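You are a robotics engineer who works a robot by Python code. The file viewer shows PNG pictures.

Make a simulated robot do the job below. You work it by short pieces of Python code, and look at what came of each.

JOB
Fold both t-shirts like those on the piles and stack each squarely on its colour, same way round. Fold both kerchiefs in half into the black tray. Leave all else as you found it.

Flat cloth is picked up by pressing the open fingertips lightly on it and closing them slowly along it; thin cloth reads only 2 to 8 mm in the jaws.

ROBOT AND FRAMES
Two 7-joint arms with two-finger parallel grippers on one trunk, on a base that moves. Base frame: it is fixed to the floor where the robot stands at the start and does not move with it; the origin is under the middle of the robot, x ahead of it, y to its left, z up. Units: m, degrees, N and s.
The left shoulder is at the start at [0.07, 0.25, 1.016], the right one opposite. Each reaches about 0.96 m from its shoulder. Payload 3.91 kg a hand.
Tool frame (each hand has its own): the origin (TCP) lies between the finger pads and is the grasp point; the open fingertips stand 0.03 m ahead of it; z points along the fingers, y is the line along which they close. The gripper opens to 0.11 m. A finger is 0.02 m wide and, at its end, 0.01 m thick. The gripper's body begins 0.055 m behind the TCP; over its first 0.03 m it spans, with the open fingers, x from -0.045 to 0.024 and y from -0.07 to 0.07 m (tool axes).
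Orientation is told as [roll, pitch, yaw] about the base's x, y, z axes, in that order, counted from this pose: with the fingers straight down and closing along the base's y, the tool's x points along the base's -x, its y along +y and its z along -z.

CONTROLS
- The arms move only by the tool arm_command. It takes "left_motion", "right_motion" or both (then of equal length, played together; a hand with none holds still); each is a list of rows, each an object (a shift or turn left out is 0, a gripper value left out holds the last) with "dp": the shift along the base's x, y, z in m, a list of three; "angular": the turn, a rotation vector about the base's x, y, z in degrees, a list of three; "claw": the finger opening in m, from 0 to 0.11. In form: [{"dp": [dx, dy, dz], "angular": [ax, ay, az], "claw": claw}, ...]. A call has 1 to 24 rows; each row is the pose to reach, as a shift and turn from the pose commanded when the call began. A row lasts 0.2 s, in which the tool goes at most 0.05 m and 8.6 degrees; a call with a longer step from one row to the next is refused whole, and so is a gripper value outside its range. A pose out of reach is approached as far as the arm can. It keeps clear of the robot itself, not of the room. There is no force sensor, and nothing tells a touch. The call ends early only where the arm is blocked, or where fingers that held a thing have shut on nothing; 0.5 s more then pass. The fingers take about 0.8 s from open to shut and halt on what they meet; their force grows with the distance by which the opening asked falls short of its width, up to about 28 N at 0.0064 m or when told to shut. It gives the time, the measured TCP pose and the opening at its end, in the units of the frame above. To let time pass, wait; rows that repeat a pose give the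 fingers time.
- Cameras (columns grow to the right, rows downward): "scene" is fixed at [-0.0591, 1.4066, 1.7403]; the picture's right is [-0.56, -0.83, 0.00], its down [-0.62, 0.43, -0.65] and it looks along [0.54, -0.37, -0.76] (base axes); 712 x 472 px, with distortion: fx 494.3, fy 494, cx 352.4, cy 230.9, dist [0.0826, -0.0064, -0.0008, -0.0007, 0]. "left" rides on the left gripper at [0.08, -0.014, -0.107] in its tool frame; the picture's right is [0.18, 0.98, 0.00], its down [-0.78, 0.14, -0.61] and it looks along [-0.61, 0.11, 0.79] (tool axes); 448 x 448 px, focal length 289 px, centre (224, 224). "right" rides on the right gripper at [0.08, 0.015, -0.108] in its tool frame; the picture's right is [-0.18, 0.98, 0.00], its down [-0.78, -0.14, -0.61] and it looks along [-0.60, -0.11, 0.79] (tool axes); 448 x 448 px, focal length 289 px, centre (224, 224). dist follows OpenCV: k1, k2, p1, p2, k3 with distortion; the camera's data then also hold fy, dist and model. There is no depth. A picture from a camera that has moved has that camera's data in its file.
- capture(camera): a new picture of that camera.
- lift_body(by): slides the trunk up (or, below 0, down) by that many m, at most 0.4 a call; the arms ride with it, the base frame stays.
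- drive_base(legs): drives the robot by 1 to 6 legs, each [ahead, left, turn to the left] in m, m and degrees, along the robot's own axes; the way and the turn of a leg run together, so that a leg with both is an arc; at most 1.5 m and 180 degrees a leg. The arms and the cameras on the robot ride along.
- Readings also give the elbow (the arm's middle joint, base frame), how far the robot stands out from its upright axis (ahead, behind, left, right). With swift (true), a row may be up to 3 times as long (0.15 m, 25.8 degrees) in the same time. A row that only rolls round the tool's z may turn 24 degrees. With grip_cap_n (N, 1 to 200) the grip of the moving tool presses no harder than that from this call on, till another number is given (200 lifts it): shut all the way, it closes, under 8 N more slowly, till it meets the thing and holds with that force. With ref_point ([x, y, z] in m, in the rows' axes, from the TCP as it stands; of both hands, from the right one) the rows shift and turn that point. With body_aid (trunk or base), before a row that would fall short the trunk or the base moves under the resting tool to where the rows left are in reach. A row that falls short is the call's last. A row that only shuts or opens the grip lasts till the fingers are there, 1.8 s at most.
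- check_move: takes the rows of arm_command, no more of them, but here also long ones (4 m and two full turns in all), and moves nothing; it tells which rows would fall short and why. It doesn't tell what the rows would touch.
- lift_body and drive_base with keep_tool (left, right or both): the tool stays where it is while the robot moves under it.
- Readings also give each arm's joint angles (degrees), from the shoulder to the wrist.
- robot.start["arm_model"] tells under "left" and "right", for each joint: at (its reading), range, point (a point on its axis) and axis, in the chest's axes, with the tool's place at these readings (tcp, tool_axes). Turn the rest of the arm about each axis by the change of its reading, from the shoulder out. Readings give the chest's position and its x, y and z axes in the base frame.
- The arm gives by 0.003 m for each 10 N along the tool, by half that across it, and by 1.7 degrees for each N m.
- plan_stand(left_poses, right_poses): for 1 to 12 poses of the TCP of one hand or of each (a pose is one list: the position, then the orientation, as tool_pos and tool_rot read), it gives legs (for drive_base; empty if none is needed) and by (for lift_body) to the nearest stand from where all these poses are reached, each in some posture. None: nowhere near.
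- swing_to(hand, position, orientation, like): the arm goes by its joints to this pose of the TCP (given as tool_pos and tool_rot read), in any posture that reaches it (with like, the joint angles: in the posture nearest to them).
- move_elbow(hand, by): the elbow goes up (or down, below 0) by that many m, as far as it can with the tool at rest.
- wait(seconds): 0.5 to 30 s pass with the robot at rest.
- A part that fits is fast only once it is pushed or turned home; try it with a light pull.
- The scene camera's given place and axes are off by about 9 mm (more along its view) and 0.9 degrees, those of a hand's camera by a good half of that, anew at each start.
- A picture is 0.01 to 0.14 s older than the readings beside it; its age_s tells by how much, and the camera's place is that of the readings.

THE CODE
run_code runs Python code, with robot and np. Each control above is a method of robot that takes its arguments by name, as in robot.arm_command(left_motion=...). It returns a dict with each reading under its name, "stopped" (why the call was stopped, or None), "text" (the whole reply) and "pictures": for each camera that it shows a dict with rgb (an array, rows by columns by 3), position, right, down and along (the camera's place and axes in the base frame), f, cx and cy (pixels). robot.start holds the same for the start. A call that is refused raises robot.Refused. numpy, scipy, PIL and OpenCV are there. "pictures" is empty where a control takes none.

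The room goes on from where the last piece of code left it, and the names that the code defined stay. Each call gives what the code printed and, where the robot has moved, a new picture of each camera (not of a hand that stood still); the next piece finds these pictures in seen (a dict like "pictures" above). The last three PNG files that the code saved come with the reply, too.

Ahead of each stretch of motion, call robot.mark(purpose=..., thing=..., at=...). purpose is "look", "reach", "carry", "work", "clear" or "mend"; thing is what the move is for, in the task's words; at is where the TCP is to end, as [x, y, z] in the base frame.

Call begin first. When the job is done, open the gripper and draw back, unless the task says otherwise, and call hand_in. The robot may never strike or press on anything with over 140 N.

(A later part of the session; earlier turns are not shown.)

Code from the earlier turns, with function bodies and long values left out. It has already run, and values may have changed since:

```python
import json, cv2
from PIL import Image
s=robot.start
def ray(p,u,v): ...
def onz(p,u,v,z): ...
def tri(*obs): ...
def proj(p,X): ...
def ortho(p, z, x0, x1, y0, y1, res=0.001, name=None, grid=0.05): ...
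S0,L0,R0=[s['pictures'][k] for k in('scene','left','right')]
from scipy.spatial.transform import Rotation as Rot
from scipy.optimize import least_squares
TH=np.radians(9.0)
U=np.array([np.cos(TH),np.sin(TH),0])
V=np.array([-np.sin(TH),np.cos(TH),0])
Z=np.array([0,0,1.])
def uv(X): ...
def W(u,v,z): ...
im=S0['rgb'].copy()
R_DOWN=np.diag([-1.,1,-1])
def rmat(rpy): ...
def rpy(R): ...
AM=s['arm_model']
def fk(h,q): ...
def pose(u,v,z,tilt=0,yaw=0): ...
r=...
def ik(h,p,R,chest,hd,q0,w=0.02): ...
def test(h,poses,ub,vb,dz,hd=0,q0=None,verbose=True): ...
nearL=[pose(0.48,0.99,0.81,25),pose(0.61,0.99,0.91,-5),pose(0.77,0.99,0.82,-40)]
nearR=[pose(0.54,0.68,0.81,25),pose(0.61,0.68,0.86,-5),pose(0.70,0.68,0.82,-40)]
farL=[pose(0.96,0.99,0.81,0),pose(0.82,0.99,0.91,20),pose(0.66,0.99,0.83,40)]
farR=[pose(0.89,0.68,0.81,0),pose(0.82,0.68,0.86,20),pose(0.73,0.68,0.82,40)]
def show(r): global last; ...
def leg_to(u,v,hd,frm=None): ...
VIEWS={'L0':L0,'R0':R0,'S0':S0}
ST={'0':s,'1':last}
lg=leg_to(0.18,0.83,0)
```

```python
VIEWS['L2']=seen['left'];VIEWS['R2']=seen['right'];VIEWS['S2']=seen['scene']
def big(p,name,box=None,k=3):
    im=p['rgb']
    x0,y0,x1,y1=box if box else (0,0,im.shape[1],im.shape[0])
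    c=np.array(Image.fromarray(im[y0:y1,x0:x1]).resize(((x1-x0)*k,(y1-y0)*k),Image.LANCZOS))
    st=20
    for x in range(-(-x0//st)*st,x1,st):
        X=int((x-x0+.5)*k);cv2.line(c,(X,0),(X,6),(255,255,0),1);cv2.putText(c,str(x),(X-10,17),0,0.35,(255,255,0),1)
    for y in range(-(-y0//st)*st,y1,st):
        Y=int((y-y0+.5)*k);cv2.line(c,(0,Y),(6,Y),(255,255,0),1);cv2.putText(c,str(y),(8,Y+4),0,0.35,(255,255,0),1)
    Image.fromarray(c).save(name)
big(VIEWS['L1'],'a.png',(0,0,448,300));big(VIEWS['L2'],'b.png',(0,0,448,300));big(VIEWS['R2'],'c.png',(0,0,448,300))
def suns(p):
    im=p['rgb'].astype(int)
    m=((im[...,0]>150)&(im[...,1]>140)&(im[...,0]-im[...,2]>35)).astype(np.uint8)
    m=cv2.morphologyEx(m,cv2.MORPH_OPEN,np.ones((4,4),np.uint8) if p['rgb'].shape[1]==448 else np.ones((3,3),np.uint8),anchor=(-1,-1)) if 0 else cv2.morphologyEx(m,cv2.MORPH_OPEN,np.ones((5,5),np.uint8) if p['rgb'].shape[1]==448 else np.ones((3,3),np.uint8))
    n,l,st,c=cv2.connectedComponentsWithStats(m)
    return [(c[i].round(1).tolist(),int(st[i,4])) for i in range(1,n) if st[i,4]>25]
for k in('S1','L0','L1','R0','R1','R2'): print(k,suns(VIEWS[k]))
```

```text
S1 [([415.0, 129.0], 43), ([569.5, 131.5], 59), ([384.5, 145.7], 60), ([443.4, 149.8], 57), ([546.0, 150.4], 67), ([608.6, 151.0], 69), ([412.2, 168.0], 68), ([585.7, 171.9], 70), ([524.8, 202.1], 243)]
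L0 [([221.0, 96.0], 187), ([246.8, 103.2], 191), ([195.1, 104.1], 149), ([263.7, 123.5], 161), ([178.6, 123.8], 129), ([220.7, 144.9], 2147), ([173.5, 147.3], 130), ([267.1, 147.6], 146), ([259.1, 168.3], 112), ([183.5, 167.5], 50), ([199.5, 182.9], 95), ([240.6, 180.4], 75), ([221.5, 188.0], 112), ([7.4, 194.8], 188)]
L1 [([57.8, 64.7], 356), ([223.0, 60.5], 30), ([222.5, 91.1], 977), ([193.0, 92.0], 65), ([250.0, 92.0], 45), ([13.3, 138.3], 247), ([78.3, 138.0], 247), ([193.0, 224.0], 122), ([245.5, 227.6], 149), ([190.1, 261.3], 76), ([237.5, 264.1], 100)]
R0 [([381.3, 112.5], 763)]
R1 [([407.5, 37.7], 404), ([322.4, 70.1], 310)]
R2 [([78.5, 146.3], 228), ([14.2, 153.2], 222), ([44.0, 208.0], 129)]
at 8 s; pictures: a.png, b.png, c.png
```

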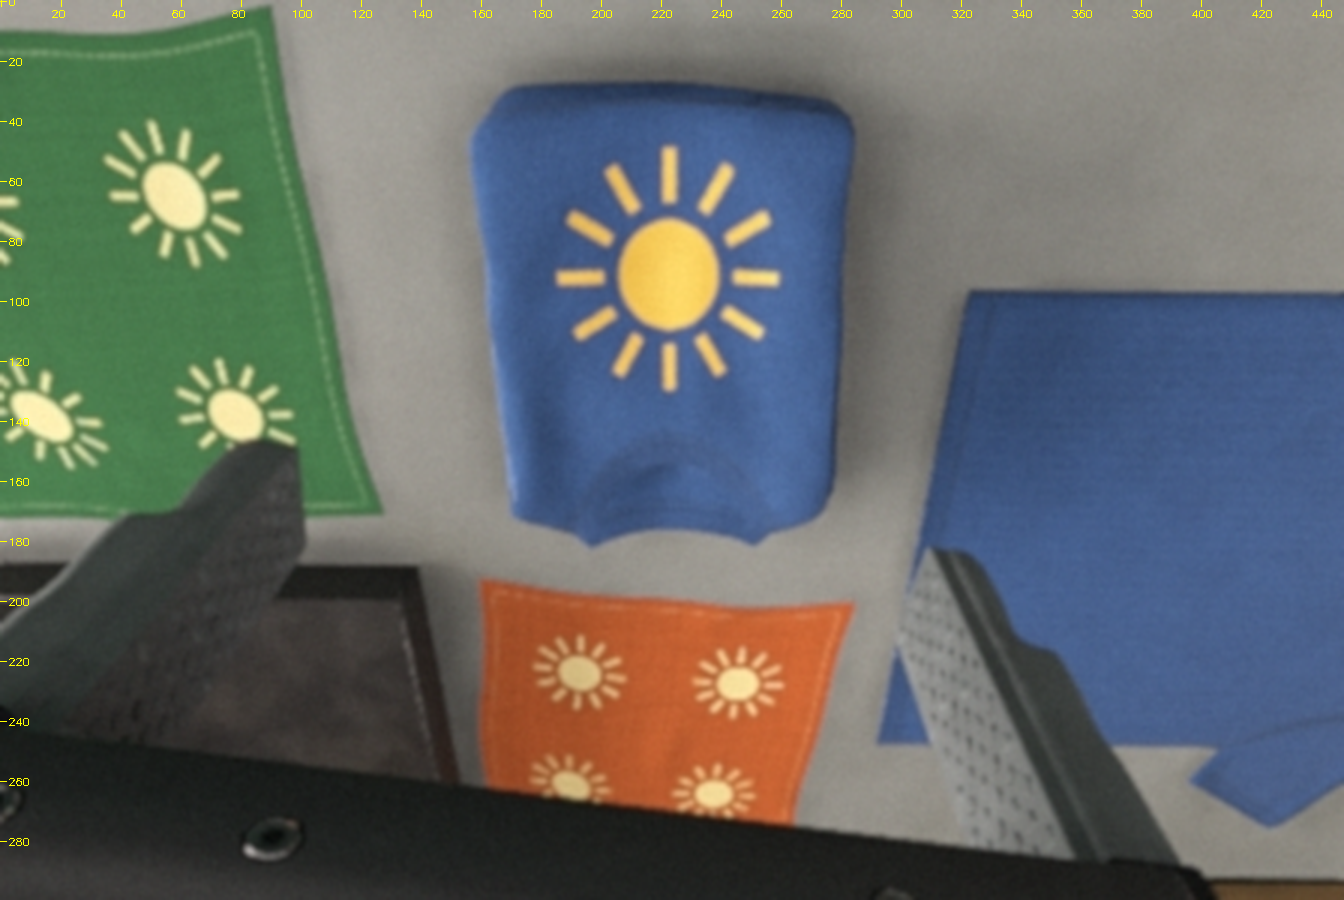

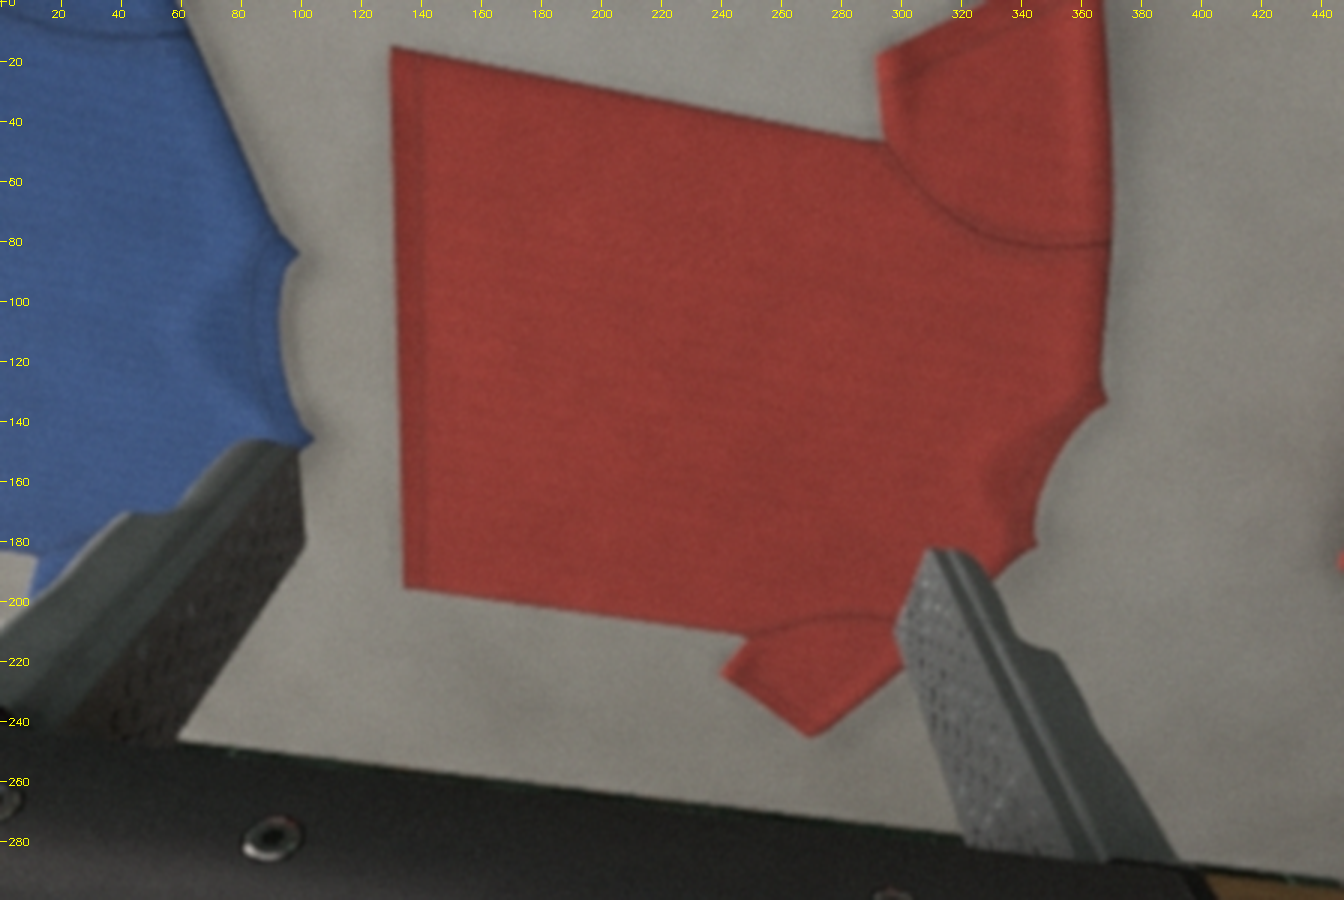

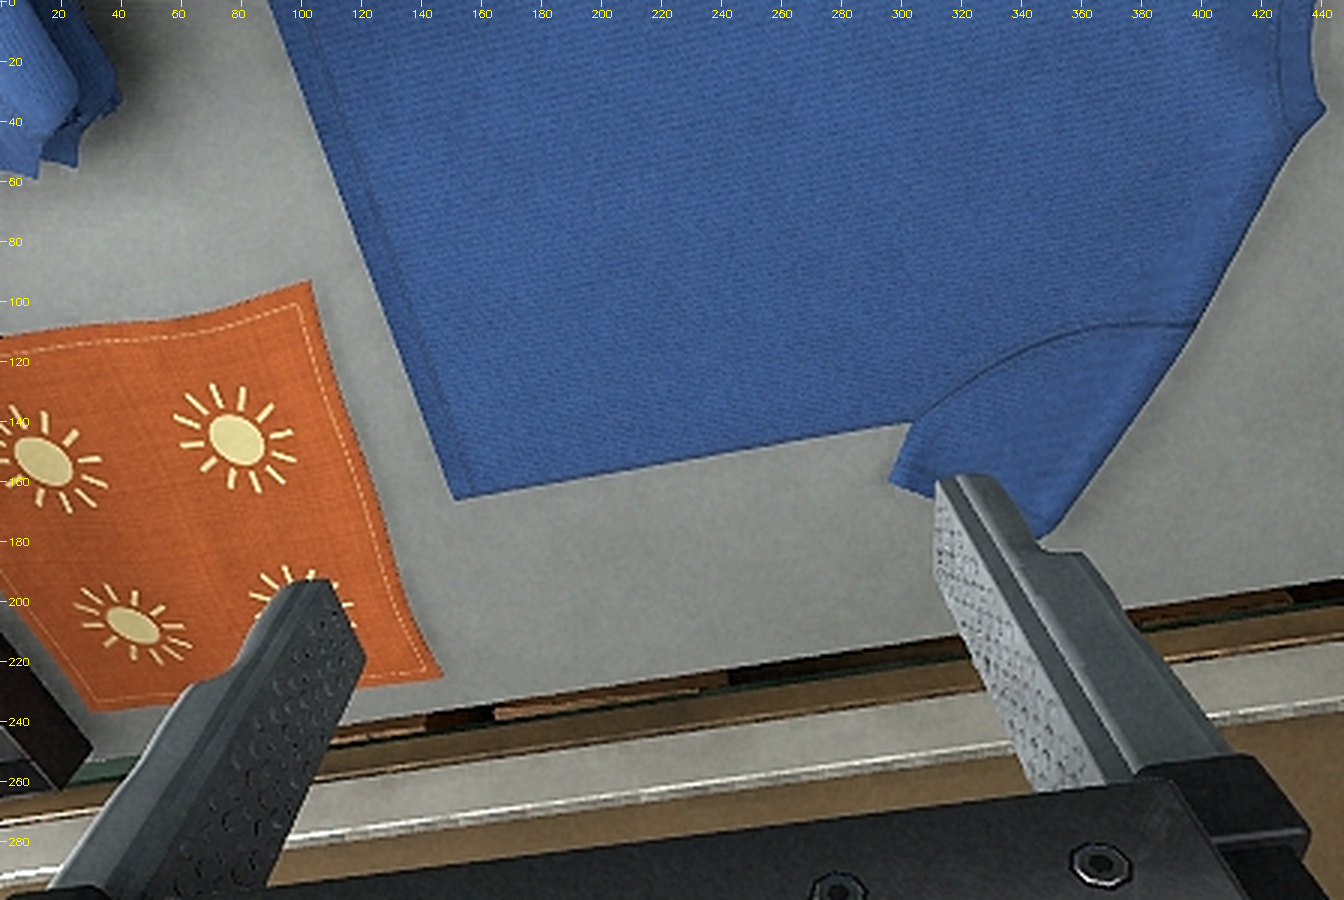

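```python
big(VIEWS['S1'],'d.png',(330,40,690,280),4);big(VIEWS['S1'],'e.png',(0,160,480,472),3);big(VIEWS['R1'],'f.png',(180,0,448,280),3)
```

```text
at 8 s; pictures: d.png, e.png, f.png
```

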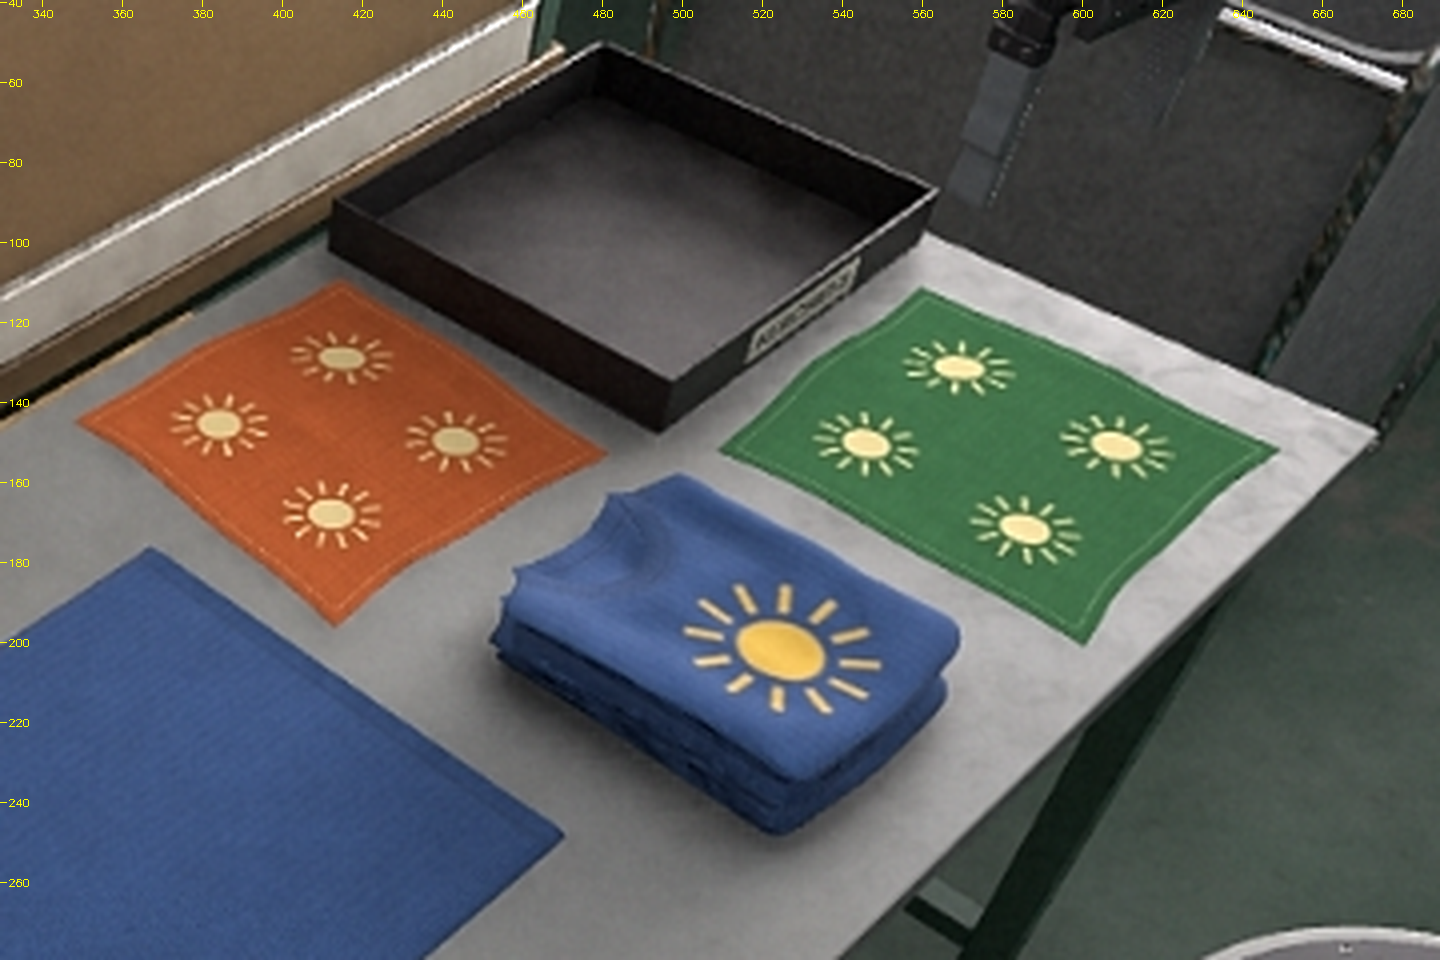

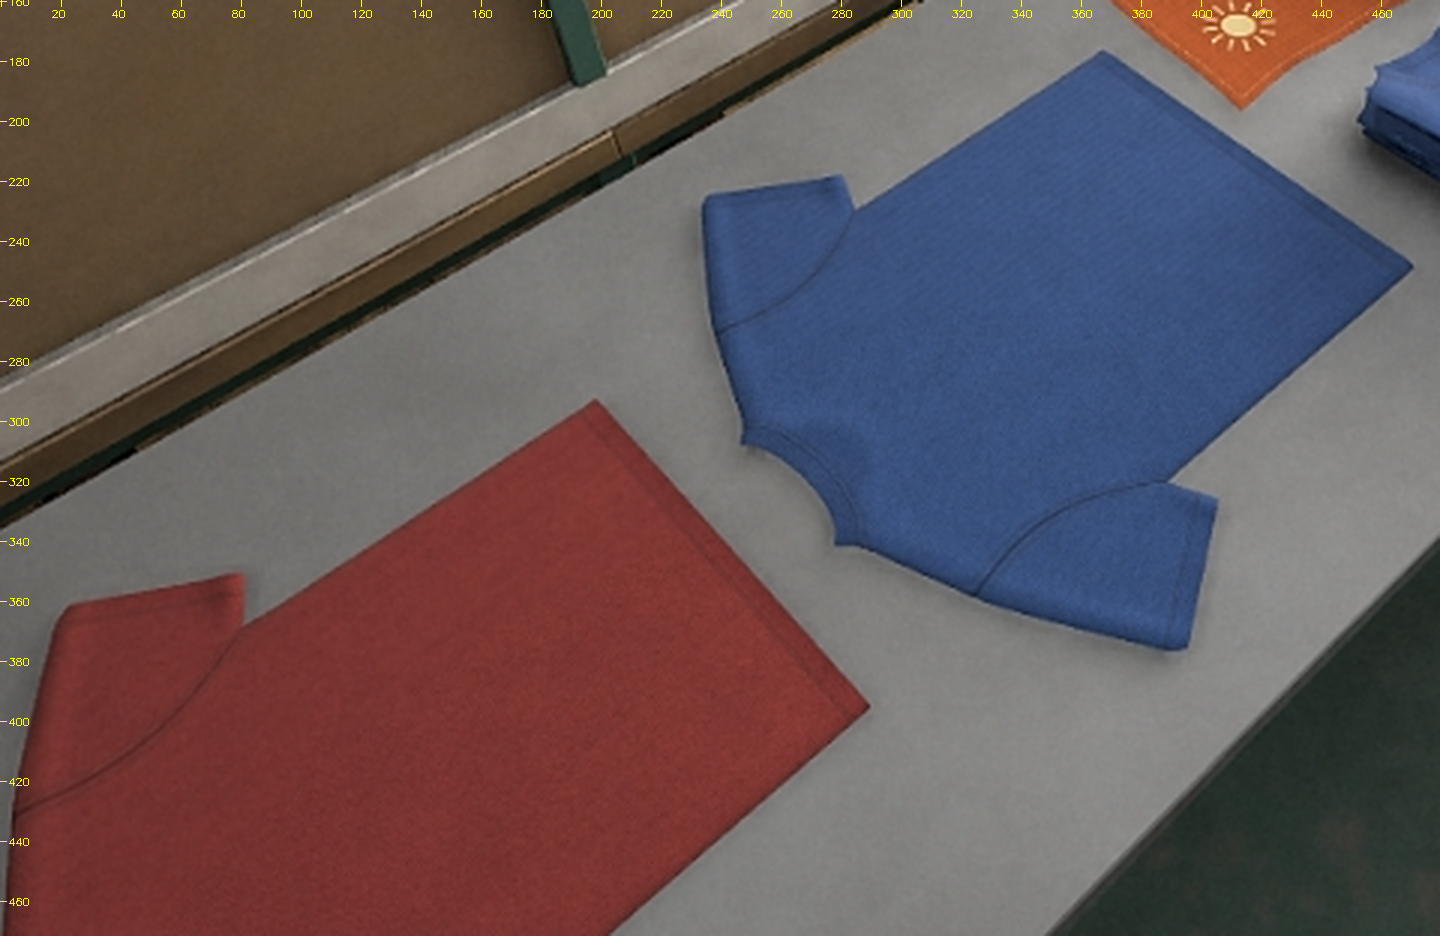

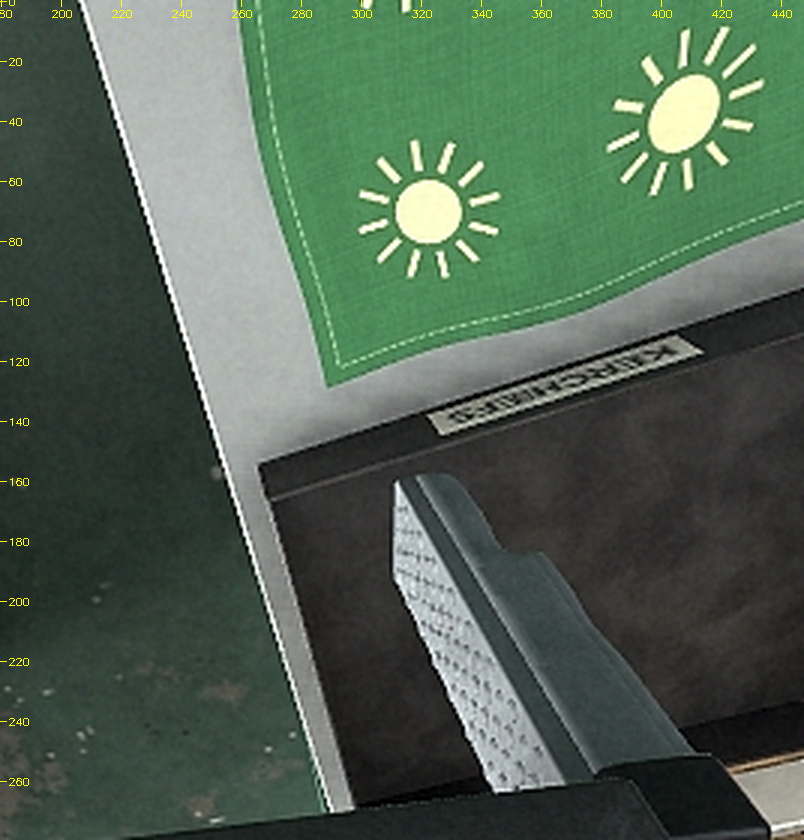

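```python
def px(x,y,k,ox=0,oy=0): return (x/k-0.5+ox,y/k-0.5+oy)
OBS=[]
def add(view,k,ox,oy,**pts):
    for n,(x,y) in pts.items(): OBS.append((view,n,np.array(px(x,y,k,ox,oy) if k else (x,y))))
add('S1',4,330,40,oNL=(336,627),oNR=(607,453),oFR=(340,279),oFL=(77,423),gFL=(720,450),gFR=(923,288),gNR=(1280,451),gNL=(1085,645),hemF=(151,547),hemN=(565,835),pnL=(513,568),pnR=(609,494),tNR=(938,190),tNL=(670,381))
add('S1',3,0,160,rhN=(870,706),rhF=(596,399),raF=(243,628),rsF=(244,573),baF=(855,210),bsF=(842,175),bnF=(742,443),bnN=(835,545),bshN=(975,597),bshF=(714,334))
add('S1',0,0,0,sOFR=(415,129),sGFR=(569.5,131.5),sOFL=(384.5,145.7),sONR=(443.4,149.8),sGFL=(546,150.4),sONL=(412.2,168),sGNL=(585.7,171.9),sun=(524.8,202.1))
add('L1',3,0,0,gNL=(271,5),gFL=(383,514),oNR=(481,579),oNL=(854,603),hemN=(970,291),hemF=(877,743),baF=(1218,748),bsF=(1191,780),pnR=(591,548),pnL=(755,546),tNL=(400,597))
add('L1',0,0,0,sGNL=(57.8,64.7),sun=(222.5,91.1),sGFR=(13.3,138.3),sGFL=(78.3,138),sONR=(193,224),sONL=(245.5,227.6),sOFL=(237.5,264.1))
add('L2',3,0,0,rhN=(391,46),rhF=(404,587),raF=(748,637),rsF=(721,674),bnN=(299,253),bnF=(315,439),bshN=(190,32),baF=(38,556))
add('R2',3,0,0,oNL=(310,280),oFL=(443,678),oFR=(91,712),hemF=(455,500),baF=(911,422),bsF=(889,482),bnF=(1326,110),bshF=(1197,325),pnL=(38,179))
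add('R2',0,0,0,sONL=(78.5,146.3),sONR=(14.2,153.2),sOFR=(44,208))
add('R1',3,180,0,gFR=(328,387),tNR=(270,500));add('R1',0,0,0,sGFL=(407.5,37.7),sGFR=(322.4,70.1));add('R0',0,0,0,sGFR=(381.3,112.5))
add('L0',2,0,0,hemN=(743,292),gFL=(178,478),oNL=(613,546),pnR=(371,523),pnL=(526,522));add('L0',0,0,0,sun=(220.7,144.9))
FLAT=['oNL','oNR','oFR','oFL','gFL','gFR','gNR','gNL','hemF','hemN','rhN','rhF','sOFR','sGFR','sOFL','sONR','sGFL','sONL','sGNL']
def corr(p,c,d=None):
    # c: shift (camera axes) + rotvec (camera axes); d: world shift
    Rm=np.stack([p['right'],p['down'],p['along']],1)
    u_,_,vt=np.linalg.svd(Rm);Rm=u_@vt
    q=dict(p);q['position']=np.array(p['position'])+Rm@c[:3]+(0 if d is None else d)
    R2=Rm@Rot.from_rotvec(c[3:6]).as_matrix();q['right'],q['down'],q['along']=R2.T
    q['cx']=p['cx']-0.5*(p['rgb'].shape[1]==448);q['cy']=p['cy']-0.5*(p['rgb'].shape[1]==448)
    return q
def toolT(r,h): return np.array(r[h+'_tool_pos']),rmat(r[h+'_tool_rot'])
FIX=[]
def addfix(view,st,h,k,ox,oy,lst,sg):
    p,R=toolT(st,h)
    for t,(x,y) in lst: FIX.append((view,p+R@np.array(t),np.array(px(x,y,k,ox,oy)),sg))
addfix('L0',s,'left',3,0,0,[((.01,.055,.03),(930,548)),((.01,-.055,.03),(297,448)),((-.01,.055,.03),(893,635)),((-.01,-.055,.03),(305,545))],3)
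addfix('R0',s,'right',3,0,0,[((.01,.055,.03),(940,480)),((.01,-.055,.03),(328,580)),((-.01,.055,.03),(935,575)),((-.01,-.055,.03),(366,655))],3)
addfix('S0',s,'left',7,430,120,[((-.01,.065,.03),(729,390)),((.01,.065,.03),(778,420)),((-.01,-.055,.03),(989,248)),((.01,-.055,.03),(1040,277))],2)
def ba():
    global CAL,PTS,ZT
    names=sorted({o[1] for o in OBS});views=sorted({o[0] for o in OBS if o[0][0]!='S'})
    X0=[]
    for n in names:
        ob=[(VIEWS[v],*q) for v,m,q in OBS if m==n]
        X0.append(tri(*ob)[0] if len(ob)>1 else onz(*ob[0],0.78))
    nv=len(views)
    def un(x): return dict(S=x[0:6],L=x[6:12],R=x[12:18]),x[18],dict(zip(views,x[19:19+6*nv].reshape(-1,6))),dict(zip(names,x[19+6*nv:].reshape(-1,3)))
    def f(x):
        C,zt,D,P=un(x);r=[]
        cams={v:corr(VIEWS[v],C[v[0]]+(np.r_[0,0,0,D[v][3:]] if v in D else 0),D[v][:3] if v in D else None) for v in {o[0] for o in OBS}}
        for v,n,q in OBS: r+=list((proj(cams[v],P[n])[0][0]-q)/0.6)
        for v,X,q,sg in FIX: r+=list((proj(corr(VIEWS[v],C[v[0]]),X)[0][0]-q)/sg)
        for n in FLAT: r.append((P[n][2]-zt)/0.002)
        r+=list(C['S'][:3]/[.006,.006,.01])+list(C['S'][3:]/np.radians(.7))
        for h in'LR': r+=list(C[h][:3]/.004)+list(C[h][3:]/np.radians(.4))
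        for v in views: r+=list(D[v][:3]/.002)+list(D[v][3:]/np.radians(.15))
        return np.array(r)
    o=least_squares(f,np.r_[np.zeros(18),0.78,np.zeros(6*nv),np.ravel(X0)],loss='soft_l1')
    CAL,ZT,D,PTS=un(o.x)
    cov=np.linalg.inv(o.jac.T@o.jac)
    print('cost',o.cost,'zt',ZT,'+-',cov[18,18]**.5)
    for k in CAL: print(k,(CAL[k][:3]*1000).round(1),np.degrees(CAL[k][3:]).round(2))
    for v in D: print(v,(D[v][:3]*1000).round(1),np.degrees(D[v][3:]).round(2))
    res=o.fun[:2*len(OBS)].reshape(-1,2)*.6
    print('big',[(OBS[i][:2],res[i].round(1)) for i in range(len(OBS)) if np.abs(res[i]).max()>1.0])
    print('fix',o.fun[2*len(OBS):2*len(OBS)+2*len(FIX)].round(1))
    for n in names: print(n,uv(PTS[n]))
ba()
```

```text
cost 17.372884409008517 zt 0.795208608963676 +- 0.0021218240569707415
S [-5.7 -3.   6.8] [ 0.84 -0.27 -0.18]
L [9.9 1.7 2.2] [-0.3   0.03  0.24]
R [ 5.4 -1.4 -1.8] [ 0.36  0.56 -0.42]
L0 [ 1.3 -0.8  1.3] [-0.01 -0.03  0.01]
L1 [ 0.4 -0.5 -0.1] [-0.04 -0.03  0.02]
L2 [-0.4  0.4 -0.3] [ 0.01  0.03 -0.  ]
R0 [-0.7  0.  -0.3] [ 0.02  0.   -0.01]
R1 [-0.5 -0.1 -0.2] [ 0.03 -0.   -0.01]
R2 [-1.   0.6 -0.3] [ 0.02  0.04 -0.03]
big []
fix [ 0.1 -0.2  0.2 -0.4  0.1 -0.   0.4  0.4 -0.2  0.1 -0.1 -0.5  0.2  0.6
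  0.3  0.7  0.1 -0.1  0.1  0.2  0.1 -0.   0.1  0.2]
baF [0.9082 0.9503 0.7942]
bnF [0.7791 1.1564 0.797 ]
bnN [0.6641 1.1561 0.7965]
bsF [0.9431 0.936  0.8002]
bshF [0.8777 1.1131 0.7962]
bshN [0.5674 1.1092 0.7942]
gFL [0.6994 0.2775 0.7955]
gFR [ 0.7084 -0.0019  0.7953]
gNL [0.4168 0.2744 0.7951]
gNR [ 0.4251 -0.0035  0.7952]
hemF [0.9083 0.6571 0.796 ]
hemN [0.5453 0.6538 0.7957]
oFL [1.048  0.6    0.7952]
oFR [1.0334 0.3197 0.7954]
oNL [0.7667 0.6192 0.7948]
oNR [0.7522 0.3399 0.7951]
pnL [0.6928 0.534  0.8438]
pnR [0.696  0.4278 0.8433]
raF [0.8913 1.477  0.7879]
rhF [0.8874 1.2127 0.7952]
rhN [0.5554 1.2101 0.7951]
rsF [0.9112 1.4584 0.8132]
sGFL [0.6305 0.195  0.7948]
sGFR [0.633  0.0676 0.7951]
sGNL [0.5031 0.1977 0.7947]
sOFL [0.9724 0.5223 0.7951]
sOFR [0.9637 0.3963 0.7953]
sONL [0.8466 0.5359 0.7951]
sONR [0.8381 0.4093 0.7953]
sun [0.5269 0.4755 0.8469]
tNL [0.742  0.2928 0.8383]
tNR [ 0.7442 -0.0524  0.8438]
at 8 s; pictures: none, as the robot has not moved
```

```python
def cam(p,k): return corr(p,CAL[k[0].upper()])
def top(p,k,z,u0,u1,v0,v1,res=0.001,name=None,grid=0.05,marks=()):
    p=cam(p,k)
    us=np.arange(u1,u0,-res);vs=np.arange(v1,v0,-res)
    UU,VV=np.meshgrid(us,vs,indexing='ij')
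    q,d=proj(p,UU.reshape(-1,1)*U+VV.reshape(-1,1)*V+z*Z);q[d<=0]=-100
    m=q.reshape(UU.shape+(2,)).astype(np.float32)
    im=cv2.remap(np.ascontiguousarray(p['rgb']),m[...,0],m[...,1],cv2.INTER_CUBIC)
    if grid:
        ov=im.copy();gu=np.arange(np.ceil(u0/grid)*grid,u1,grid);gv=np.arange(np.ceil(v0/grid)*grid,v1,grid)
        for x in gu: r=int(round((u1-x)/res));cv2.line(ov,(0,r),(im.shape[1],r),(255,255,255),1)
        for y in gv: c=int(round((v1-y)/res));cv2.line(ov,(c,0),(c,im.shape[0]),(255,255,255),1)
        im=cv2.addWeighted(ov,0.25,im,0.75,0)
        for x in gu: r=int(round((u1-x)/res));cv2.putText(im,'%.2f'%x,(0,r-2),0,0.4,(255,255,0),1)
        for y in gv: c=int(round((v1-y)/res));cv2.putText(im,'%.2f'%y,(c-14,10),0,0.35,(255,255,0),1)
    for a,b in marks: cv2.circle(im,(int(round((v1-b)/res)),int(round((u1-a)/res))),3,(255,0,255),-1)
    if name: Image.fromarray(im).save(name)
    return im
a=top(VIEWS['L1'],'L',0.84,0.38,0.76,0.3,0.66,0.0006);b=top(VIEWS['L0'],'L',0.84,0.38,0.76,0.3,0.66,0.0006)
Image.fromarray(np.hstack([a,b])).save('a.png')
top(VIEWS['S1'],'S',0.795,0.35,1.1,-0.1,1.3,0.001,'b.png')
top(VIEWS['L2'],'L',0.795,0.35,1.1,1.0,1.95,0.001,'c.png');
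```

```text
at 8 s; pictures: a.png, b.png, c.png
```

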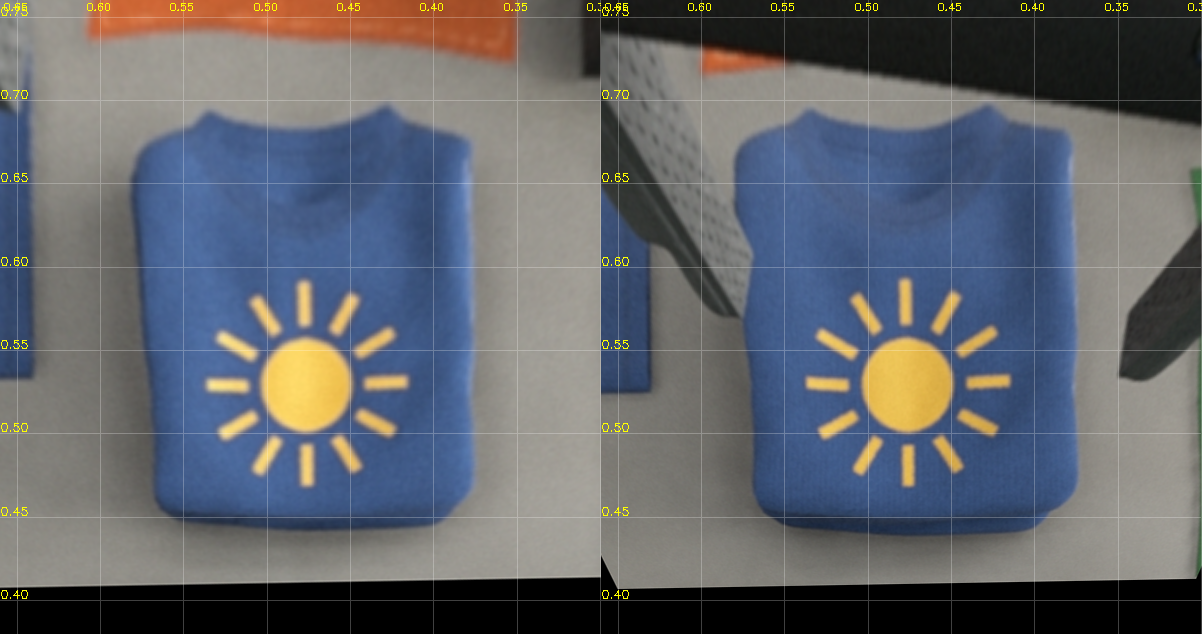

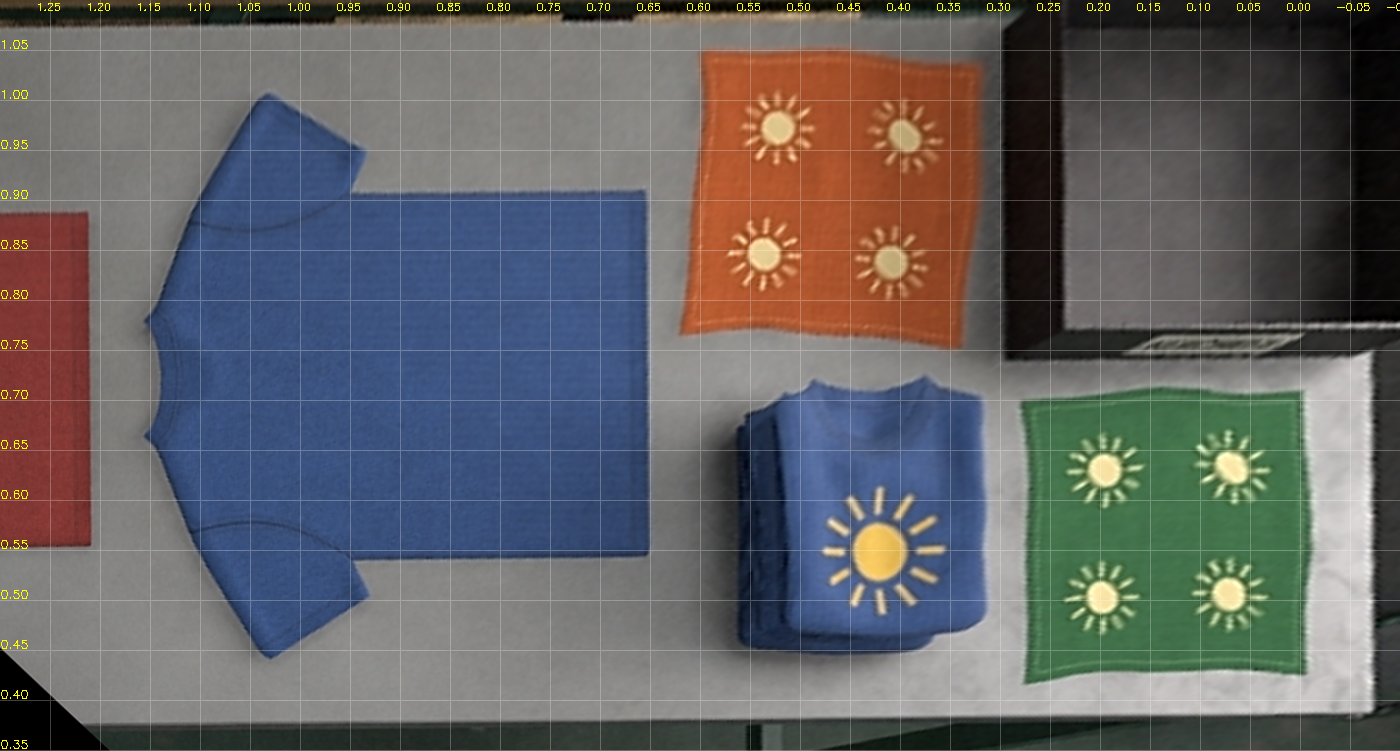

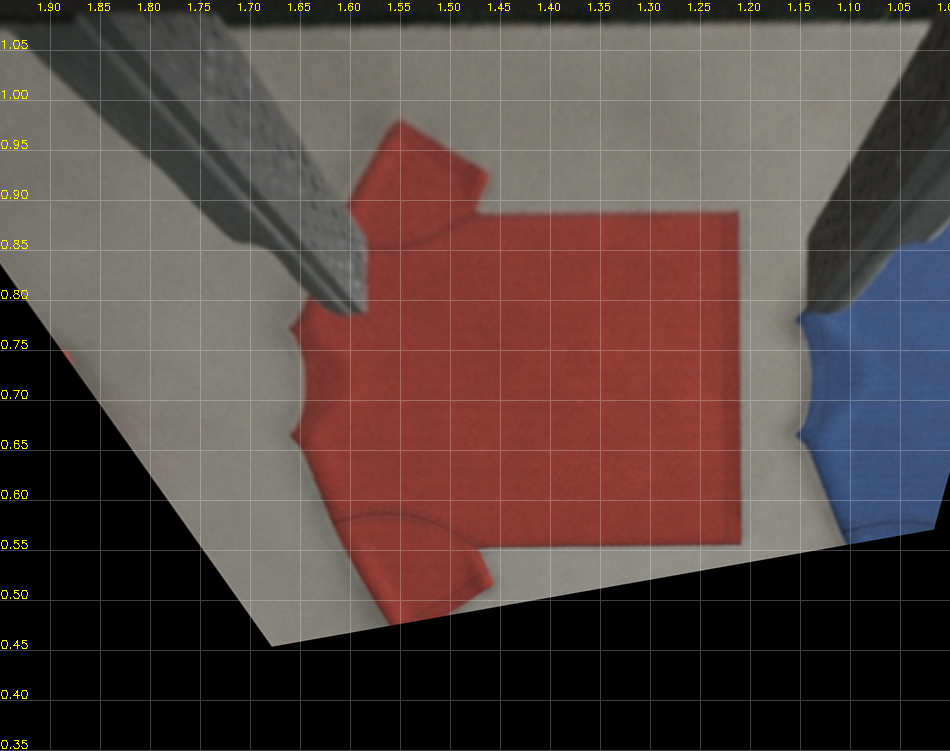

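```python
HS=('left','right')
CMD={}
def sync(hs=HS):
    for h in hs: CMD[h]=toolT(last,h)
sync()
def ori(yaw=0,tilt=0,roll=0):
    # yaw from the table's u; tilt>0: fingers point to the hand's front (away from its camera); roll>0: fingers point to the hand's left
    return Rot.from_euler('ZYX',[9+yaw,-tilt,roll],degrees=True).as_matrix()@R_DOWN
def tipP(u,v,z,R): return (W(u,v,z)-0.03*R[:,2],R)
def tip(h,meas=False):
    p,R=toolT(last,h) if meas else CMD[h]
    return uv(p+0.03*R[:,2])
def rows_of(h,path):
    p0,R0_=CMD[h];out=[]
    for e in path:
        d={'dp':[float(x) for x in e[0]-p0],'angular':[float(x) for x in Rot.from_matrix(e[1]@R0_.T).as_rotvec(degrees=True)]}
        if len(e)>2 and e[2] is not None: d['claw']=float(np.clip(e[2],0,0.11))
        out.append(d)
    return out
def steps(h,path):
    P=[CMD[h]]+list(path)
    return max(np.linalg.norm(b[0]-a[0]) for a,b in zip(P,P[1:])),max(np.degrees(Rot.from_matrix(b[1]@a[1].T).magnitude()) for a,b in zip(P,P[1:]))
def check(**paths):
    for h,p in paths.items(): print(h,len(p),'max step',np.round(steps(h,p),3))
    r=robot.check_move(**{h+'_motion':rows_of(h,p) for h,p in paths.items()});print(r['text']);return r
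def go(kw={},quiet=False,**paths):
    global last
    r=robot.arm_command(**{h+'_motion':rows_of(h,p) for h,p in paths.items()},**kw)
    last=r
    for h,p in paths.items(): CMD[h]=(p[-1][0],p[-1][1])
    if r['stopped']: print('STOPPED',r['text'])
    if not quiet:
        for h in paths: print('t',r['t'],h,'tip',tip(h,True),'off',((tip(h,True)-tip(h))*1000).round(1),'rot',r[h+'_tool_rot'],'w',r[h+'_gripper_width'],r[h+'_joint angles'])
    return r
def ease(n,a=0.25):
    t=np.arange(1,n+1)/n
    f=lambda t: np.where(t<a,t*t/(2*a),np.where(t>1-a,1-a-(1-t)**2/(2*a),t-a/2))/(1-a)
    return f(t)
def bez(h,ctrl,R,n,claw=None,start=None,rs=(0,1),cs=(0,1),a=0.25):
    # fingertip path: Bezier curve from the present tip through control points (u,v,z), by arc length
    p0,R0_=start if start is not None else CMD[h]
    C=np.array([p0+0.03*R0_[:,2]]+[W(*c) for c in ctrl]);m=len(C)-1
    from math import comb
    t=np.linspace(0,1,200)[:,None];B=sum(comb(m,i)*t**i*(1-t)**(m-i)*C[i] for i in range(m+1))
    L=np.r_[0,np.cumsum(np.linalg.norm(np.diff(B,axis=0),axis=1))];L=L/L[-1] if L[-1]>1e-9 else t[:,0]
    rv=Rot.from_matrix(R@R0_.T).as_rotvec();out=[]
    for i,e in enumerate(ease(n,a)):
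        X=np.array([np.interp(e,L,B[:,j]) for j in range(3)])
        Ri=Rot.from_rotvec(rv*np.clip((e-rs[0])/(rs[1]-rs[0]),0,1)).as_matrix()@R0_
        c=None
        if claw is not None: c=claw if np.isscalar(claw) else claw[0]+(claw[1]-claw[0])*np.clip(((i+1)/n-cs[0])/(cs[1]-cs[0]),0,1)
        out.append((X-0.03*Ri[:,2],Ri,c))
    return out
pl=bez('left',[(0.47,1.012,1.0),(0.47,1.012,0.83)],ori(),17,claw=0.05)
pr=bez('right',[(0.557,0.684,0.98),(0.557,0.684,0.83)],ori(),17,claw=0.045)
r=check(left=pl,right=pr)
```

```text
left 17 max step [0.043 0.045]
right 17 max step [0.034 0.032]
left hand would fall short: row 9, 10, 11, 12, 13, 14, 15, 16, 17 (row 9: joint 4 at its end (1 is at the shoulder); short by 0.021 m and 0.0 degrees; another posture of the arm reaches the last pose; with body_aid the robot looks for a place from which the rows are in reach)
at 8 s; pictures: scene
```

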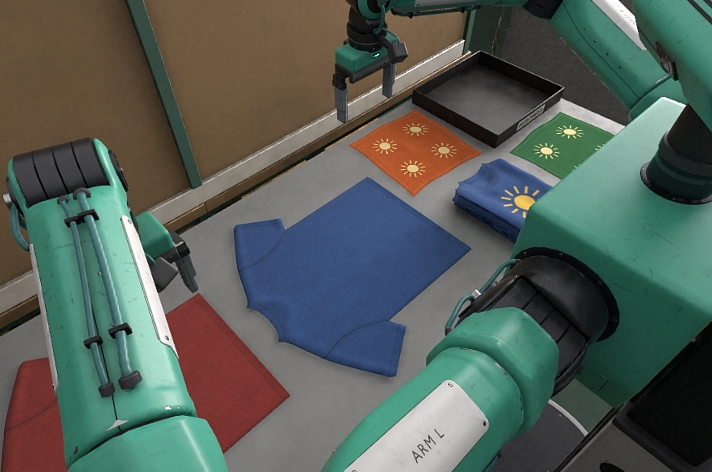

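```python
pl=bez('left',[(0.58,1.2,0.95),(0.48,1.02,0.90),(0.47,1.012,0.83)],ori(),17,claw=0.05)
r=check(left=pl,right=pr)
ok='fall short' not in r['text']
if ok:
    robot.mark(purpose='reach',thing='blue t-shirt, near sleeve and hem corner',at=list(W(0.47,1.012,0.825)))
    go(left=pl,right=pr)
```

```text
left 17 max step [0.042 0.045]
right 17 max step [0.034 0.032]
left hand would fall short: row 13, 14, 15, 16, 17 (row 13: joint 4 at its end (1 is at the shoulder); short by 0.031 m and 0.0 degrees; another posture of the arm reaches the last pose; with body_aid the robot looks for a place from which the rows are in reach)
at 8 s; pictures: scene
```

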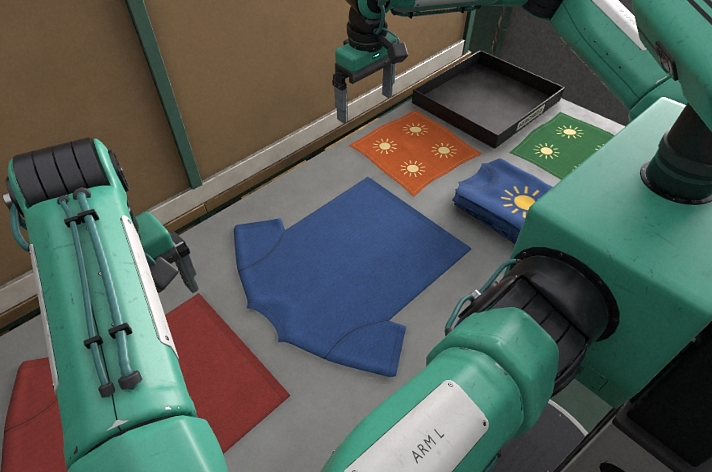

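```python
def chk(**paths):
    for h,p in paths.items(): print(h,len(p),'max step',np.round(steps(h,p),3))
    r=robot.check_move(**{h+'_motion':rows_of(h,p) for h,p in paths.items()});print('  ',r['text']);return 'fall short' not in r['text']
check=chk
for tl in (0,10,15):
    pl=bez('left',[(0.9,1.08,1.0),(0.978,1.015,0.83)],ori(0,tl),8,claw=0.05)
    pl2=pl+[tipP(0.978,1.015,0.79,ori(0,tl)),tipP(0.82,1.015,0.91,ori(0,25)),tipP(0.67,1.015,0.81,ori(0,45)),tipP(0.6,1.015,0.86,ori(0,20)),tipP(0.47,1.012,0.83,ori()),tipP(0.47,1.012,0.79,ori()),tipP(0.5,1.012,0.86,ori(0,-8)),tipP(0.62,1.012,0.91,ori(0,-20)),tipP(0.78,1.012,0.81,ori(0,-40))]
    pr2=bez('right',[(0.896,0.684,0.98),(0.896,0.684,0.83)],ori(0,tl),8,claw=0.045)+[tipP(0.896,0.684,0.79,ori(0,tl)),tipP(0.82,0.7,0.85,ori(0,25)),tipP(0.75,0.7,0.81,ori(0,45)),tipP(0.65,0.7,0.86,ori(0,20)),tipP(0.557,0.684,0.83,ori()),tipP(0.557,0.684,0.79,ori()),tipP(0.57,0.7,0.82,ori(0,-8)),tipP(0.62,0.7,0.85,ori(0,-20)),tipP(0.69,0.7,0.81,ori(0,-40))]
    chk(left=pl2,right=pr2)
print(test('left',[pose(0.47,1.012,0.86),pose(0.47,1.012,0.82),pose(0.5,1.012,0.89,-8)],0.183,0.817,0.22,q0=[40,45,-70,130,30,-90,75]))
```

```text
left 17 max step [ 0.207 25.   ]
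right 17 max step [ 0.107 25.   ]
   left hand would fall short: row 6, 7, 8, 9, 10, 11, 12, 13, 14, 15, 16, 17 (row 6: joint 1, 2 at its end (1 is at the shoulder); short by 0.106 m and 0.0 degrees; another posture of the arm reaches the last pose; with body_aid the robot looks for a place from which the rows are in reach)
left 17 max step [ 0.203 25.   ]
right 17 max step [ 0.106 25.   ]
   left hand would fall short: row 6, 7, 8, 9, 10, 11, 12, 13, 14, 15, 16, 17 (row 6: joint 1, 2 at its end (1 is at the shoulder); short by 0.084 m and 1.0 degrees; another posture of the arm reaches the last pose; with body_aid the robot looks for a place from which the rows are in reach)
left 17 max step [ 0.201 25.   ]
right 17 max step [ 0.106 25.   ]
   left hand would fall short: row 6, 7, 8, 9, 10, 11, 12, 13, 14, 15, 16, 17 (row 6: joint 1, 2 at its end (1 is at the shoulder); short by 0.074 m and 2.0 degrees; another posture of the arm reaches the last pose; with body_aid the robot looks for a place from which the rows are in reach)
l [0.47  1.012 0.86 ] [ 56.  54. -97. 141.  51. -85.  90.] err 0.000 0.0 margin 3 elb [0.45 1.38 1.1 ]
l [0.47  1.012 0.82 ] [ 51.  54. -98. 137.  45. -82.  88.] err 0.000 0.0 margin 7 elb [0.44 1.38 1.08]
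l [0.5   1.012 0.89 ] [ 68.  53. -99. 137.  70. -82.  85.] err 0.000 0.0 margin 7 elb [0.49 1.37 1.14]
[(np.float64(8.325357332114126e-06), np.float64(0.0016868972926119728), np.float64(2.6421543659523365)), (np.float64(4.678502663390662e-06), np.float64(0.0008815231477071692), np.float64(7.029758248727177)), (np.float64(4.34604753735063e-06), np.float64(0.0010417098277381105), np.float64(7.474931158750422))]
at 8 s; pictures: scene
```

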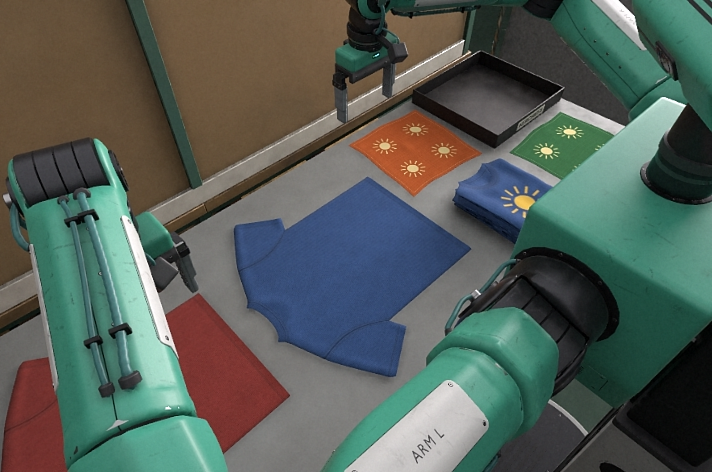

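```python
def chest(): return np.array(last['chest position']),last['robot x, y, heading'][2]
def simswing(h,P,R,like):
    c,hd=chest();q,e,ea,m,el=ik(h,P,R,c,hd,np.array(like,float));print(q.round(),e,ea,m)
    q0=np.array(last[h+'_joint angles']);Rc=Rot.from_euler('z',hd,degrees=True).as_matrix()
    for t in np.linspace(0,1,9):
        a,B,Pt=fk(h,q0+(q-q0)*t);print(round(t,2),uv(Rc@(a+0.03*B[:,2])+c),'elb',uv(Rc@Pt[3]+c),(Rc@B[:,2]).round(2))
    return q
Pt,Rt=tipP(0.88,1.07,0.95,ori(0,10))
qL=simswing('left',Pt,Rt,[80,30,-90,80,80,-80,50])
```

```text
[ 85.  41. -92.  85.  79. -77.  46.] 9.395579865499808e-08 8.945199341906783e-05 38.2272992030895
0.0 [0.5866 1.3524 1.2112] elb [0.2288 1.4359 1.3847] [-0. -0. -1.]
0.12 [0.6045 1.3731 1.1553] elb [0.2334 1.4552 1.3228] [ 0.06 -0.1  -0.99]
0.25 [0.6334 1.3699 1.0957] elb [0.2558 1.4641 1.2645] [ 0.09 -0.19 -0.98]
0.38 [0.6717 1.3438 1.0402] elb [0.2939 1.4623 1.2153] [ 0.1  -0.25 -0.96]
0.5 [0.7155 1.2989 0.9949] elb [0.3441 1.4502 1.1796] [ 0.1  -0.27 -0.96]
0.62 [0.7603 1.2416 0.9631] elb [0.4017 1.4283 1.1604] [ 0.09 -0.26 -0.96]
0.75 [0.8029 1.1797 0.9453] elb [0.4613 1.3974 1.1591] [ 0.09 -0.21 -0.97]
0.88 [0.8424 1.1206 0.941 ] elb [0.5174 1.3586 1.1754] [ 0.11 -0.11 -0.99]
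1.0 [0.88 1.07 0.95] elb [0.5652 1.3131 1.2075] [ 0.17  0.03 -0.98]
at 8 s; pictures: none, as the robot has not moved
```

```python
robot.mark(purpose='reach',thing='blue t-shirt, far sleeve and hem corner',at=list(W(0.975,1.015,0.825)))
show(robot.swing_to(hand='left',position=[float(x) for x in Pt],orientation=[float(x) for x in rpy(Rt)],like=[float(x) for x in qL]))
sync();CMD['left']=(Pt,Rt)
VIEWS['L3']=robot.capture(camera='left')['pictures']['left'];ST['3']=last
for tl in (0,5,10):
    pl=bez('left',[(0.978,1.015,0.9),(0.978,1.015,0.83)],ori(0,tl),6,claw=0.05)
    pl2=pl+[tipP(0.978,1.015,0.79,ori(0,tl)),tipP(0.95,1.015,0.86,ori(0,15)),tipP(0.82,1.015,0.91,ori(0,25)),tipP(0.67,1.015,0.81,ori(0,45)),tipP(0.6,1.015,0.86,ori(0,20)),tipP(0.47,1.012,0.83,ori()),tipP(0.47,1.012,0.79,ori()),tipP(0.5,1.012,0.86,ori(0,-8)),tipP(0.62,1.012,0.91,ori(0,-20)),tipP(0.78,1.012,0.81,ori(0,-40))]
    chk(left=pl2)
```

```text
t 11.8 stopped None
  left [0.8744 1.0703 0.9793] [-0.2, -10.0, 9.0] w 0.1102 [82.7, 41.7, -88.7, 86.6, 77.4, -78.9, 45.9]
  right [0.7625 0.8183 1.2067] [0.0, 0.1, 8.6] w 0.1102 [106.8, 15.9, -88.4, 86.7, -74.2, 96.9, -107.6]
  base [0.1828 0.8165] 9.0 chest z 1.2351
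left 16 max step [ 0.199 25.   ]
   every row is in reach
left 16 max step [ 0.199 25.   ]
   every row is in reach
left 16 max step [ 0.199 25.   ]
   every row is in reach
at 12 s; pictures: scene, left
```

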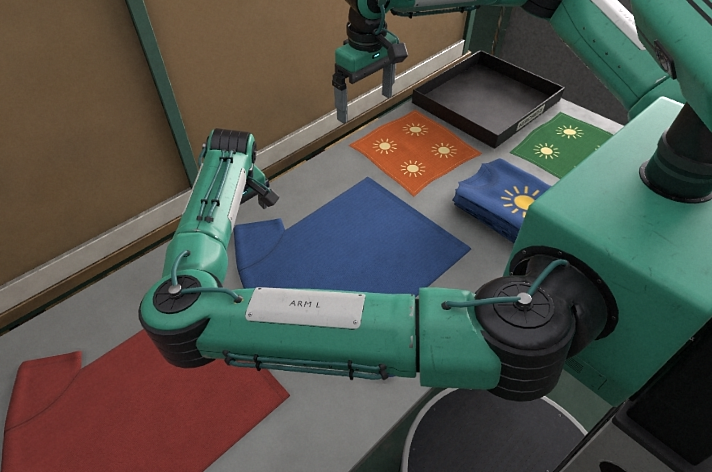

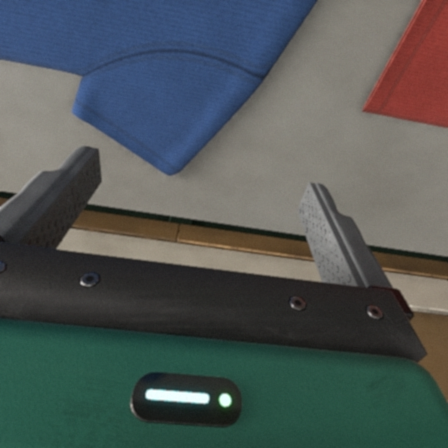

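```python
def at(p,k,x,y,z=0.795): return uv(onz(cam(p,k),x,y,z))
for n,q in dict(corner=(173,175),low=(73,112),arm=(82,74),rhF=(364,110),sh=(264,78)).items(): print(n,at(VIEWS['L3'],'L',*q))
pl=bez('left',[(0.975,1.017,0.91),(0.977,1.015,0.825)],ori(0,0),16,claw=0.05)
pr=bez('right',[(0.896,0.684,0.98),(0.896,0.684,0.825)],ori(0,0),16,claw=0.045)
if chk(left=pl,right=pr): go(left=pl,right=pr)
```

```text
corner [1.0081 1.0355 0.795 ]
low [0.9467 0.9317 0.795 ]
arm [0.9063 0.9478 0.795 ]
rhF [0.8899 1.2163 0.795 ]
sh [0.8789 1.1124 0.795 ]
left 16 max step [0.015 0.833]
right 16 max step [0.034 0.034]
   every row is in reach
t 16.1 left tip [0.9769 1.0155 0.825 ] off [-0.1  0.5  0. ] rot [0.0, -0.3, 8.9] w 0.05 [74.5, 13.4, -86.9, 36.0, 81.2, -77.0, 23.1]
t 16.1 right tip [0.8953 0.6827 0.826 ] off [-0.7 -1.3  1. ] rot [-0.1, 0.0, 8.8] w 0.0452 [79.2, 20.0, -100.7, 63.7, -93.2, 72.6, -134.5]
at 16 s; pictures: scene, right, left
```

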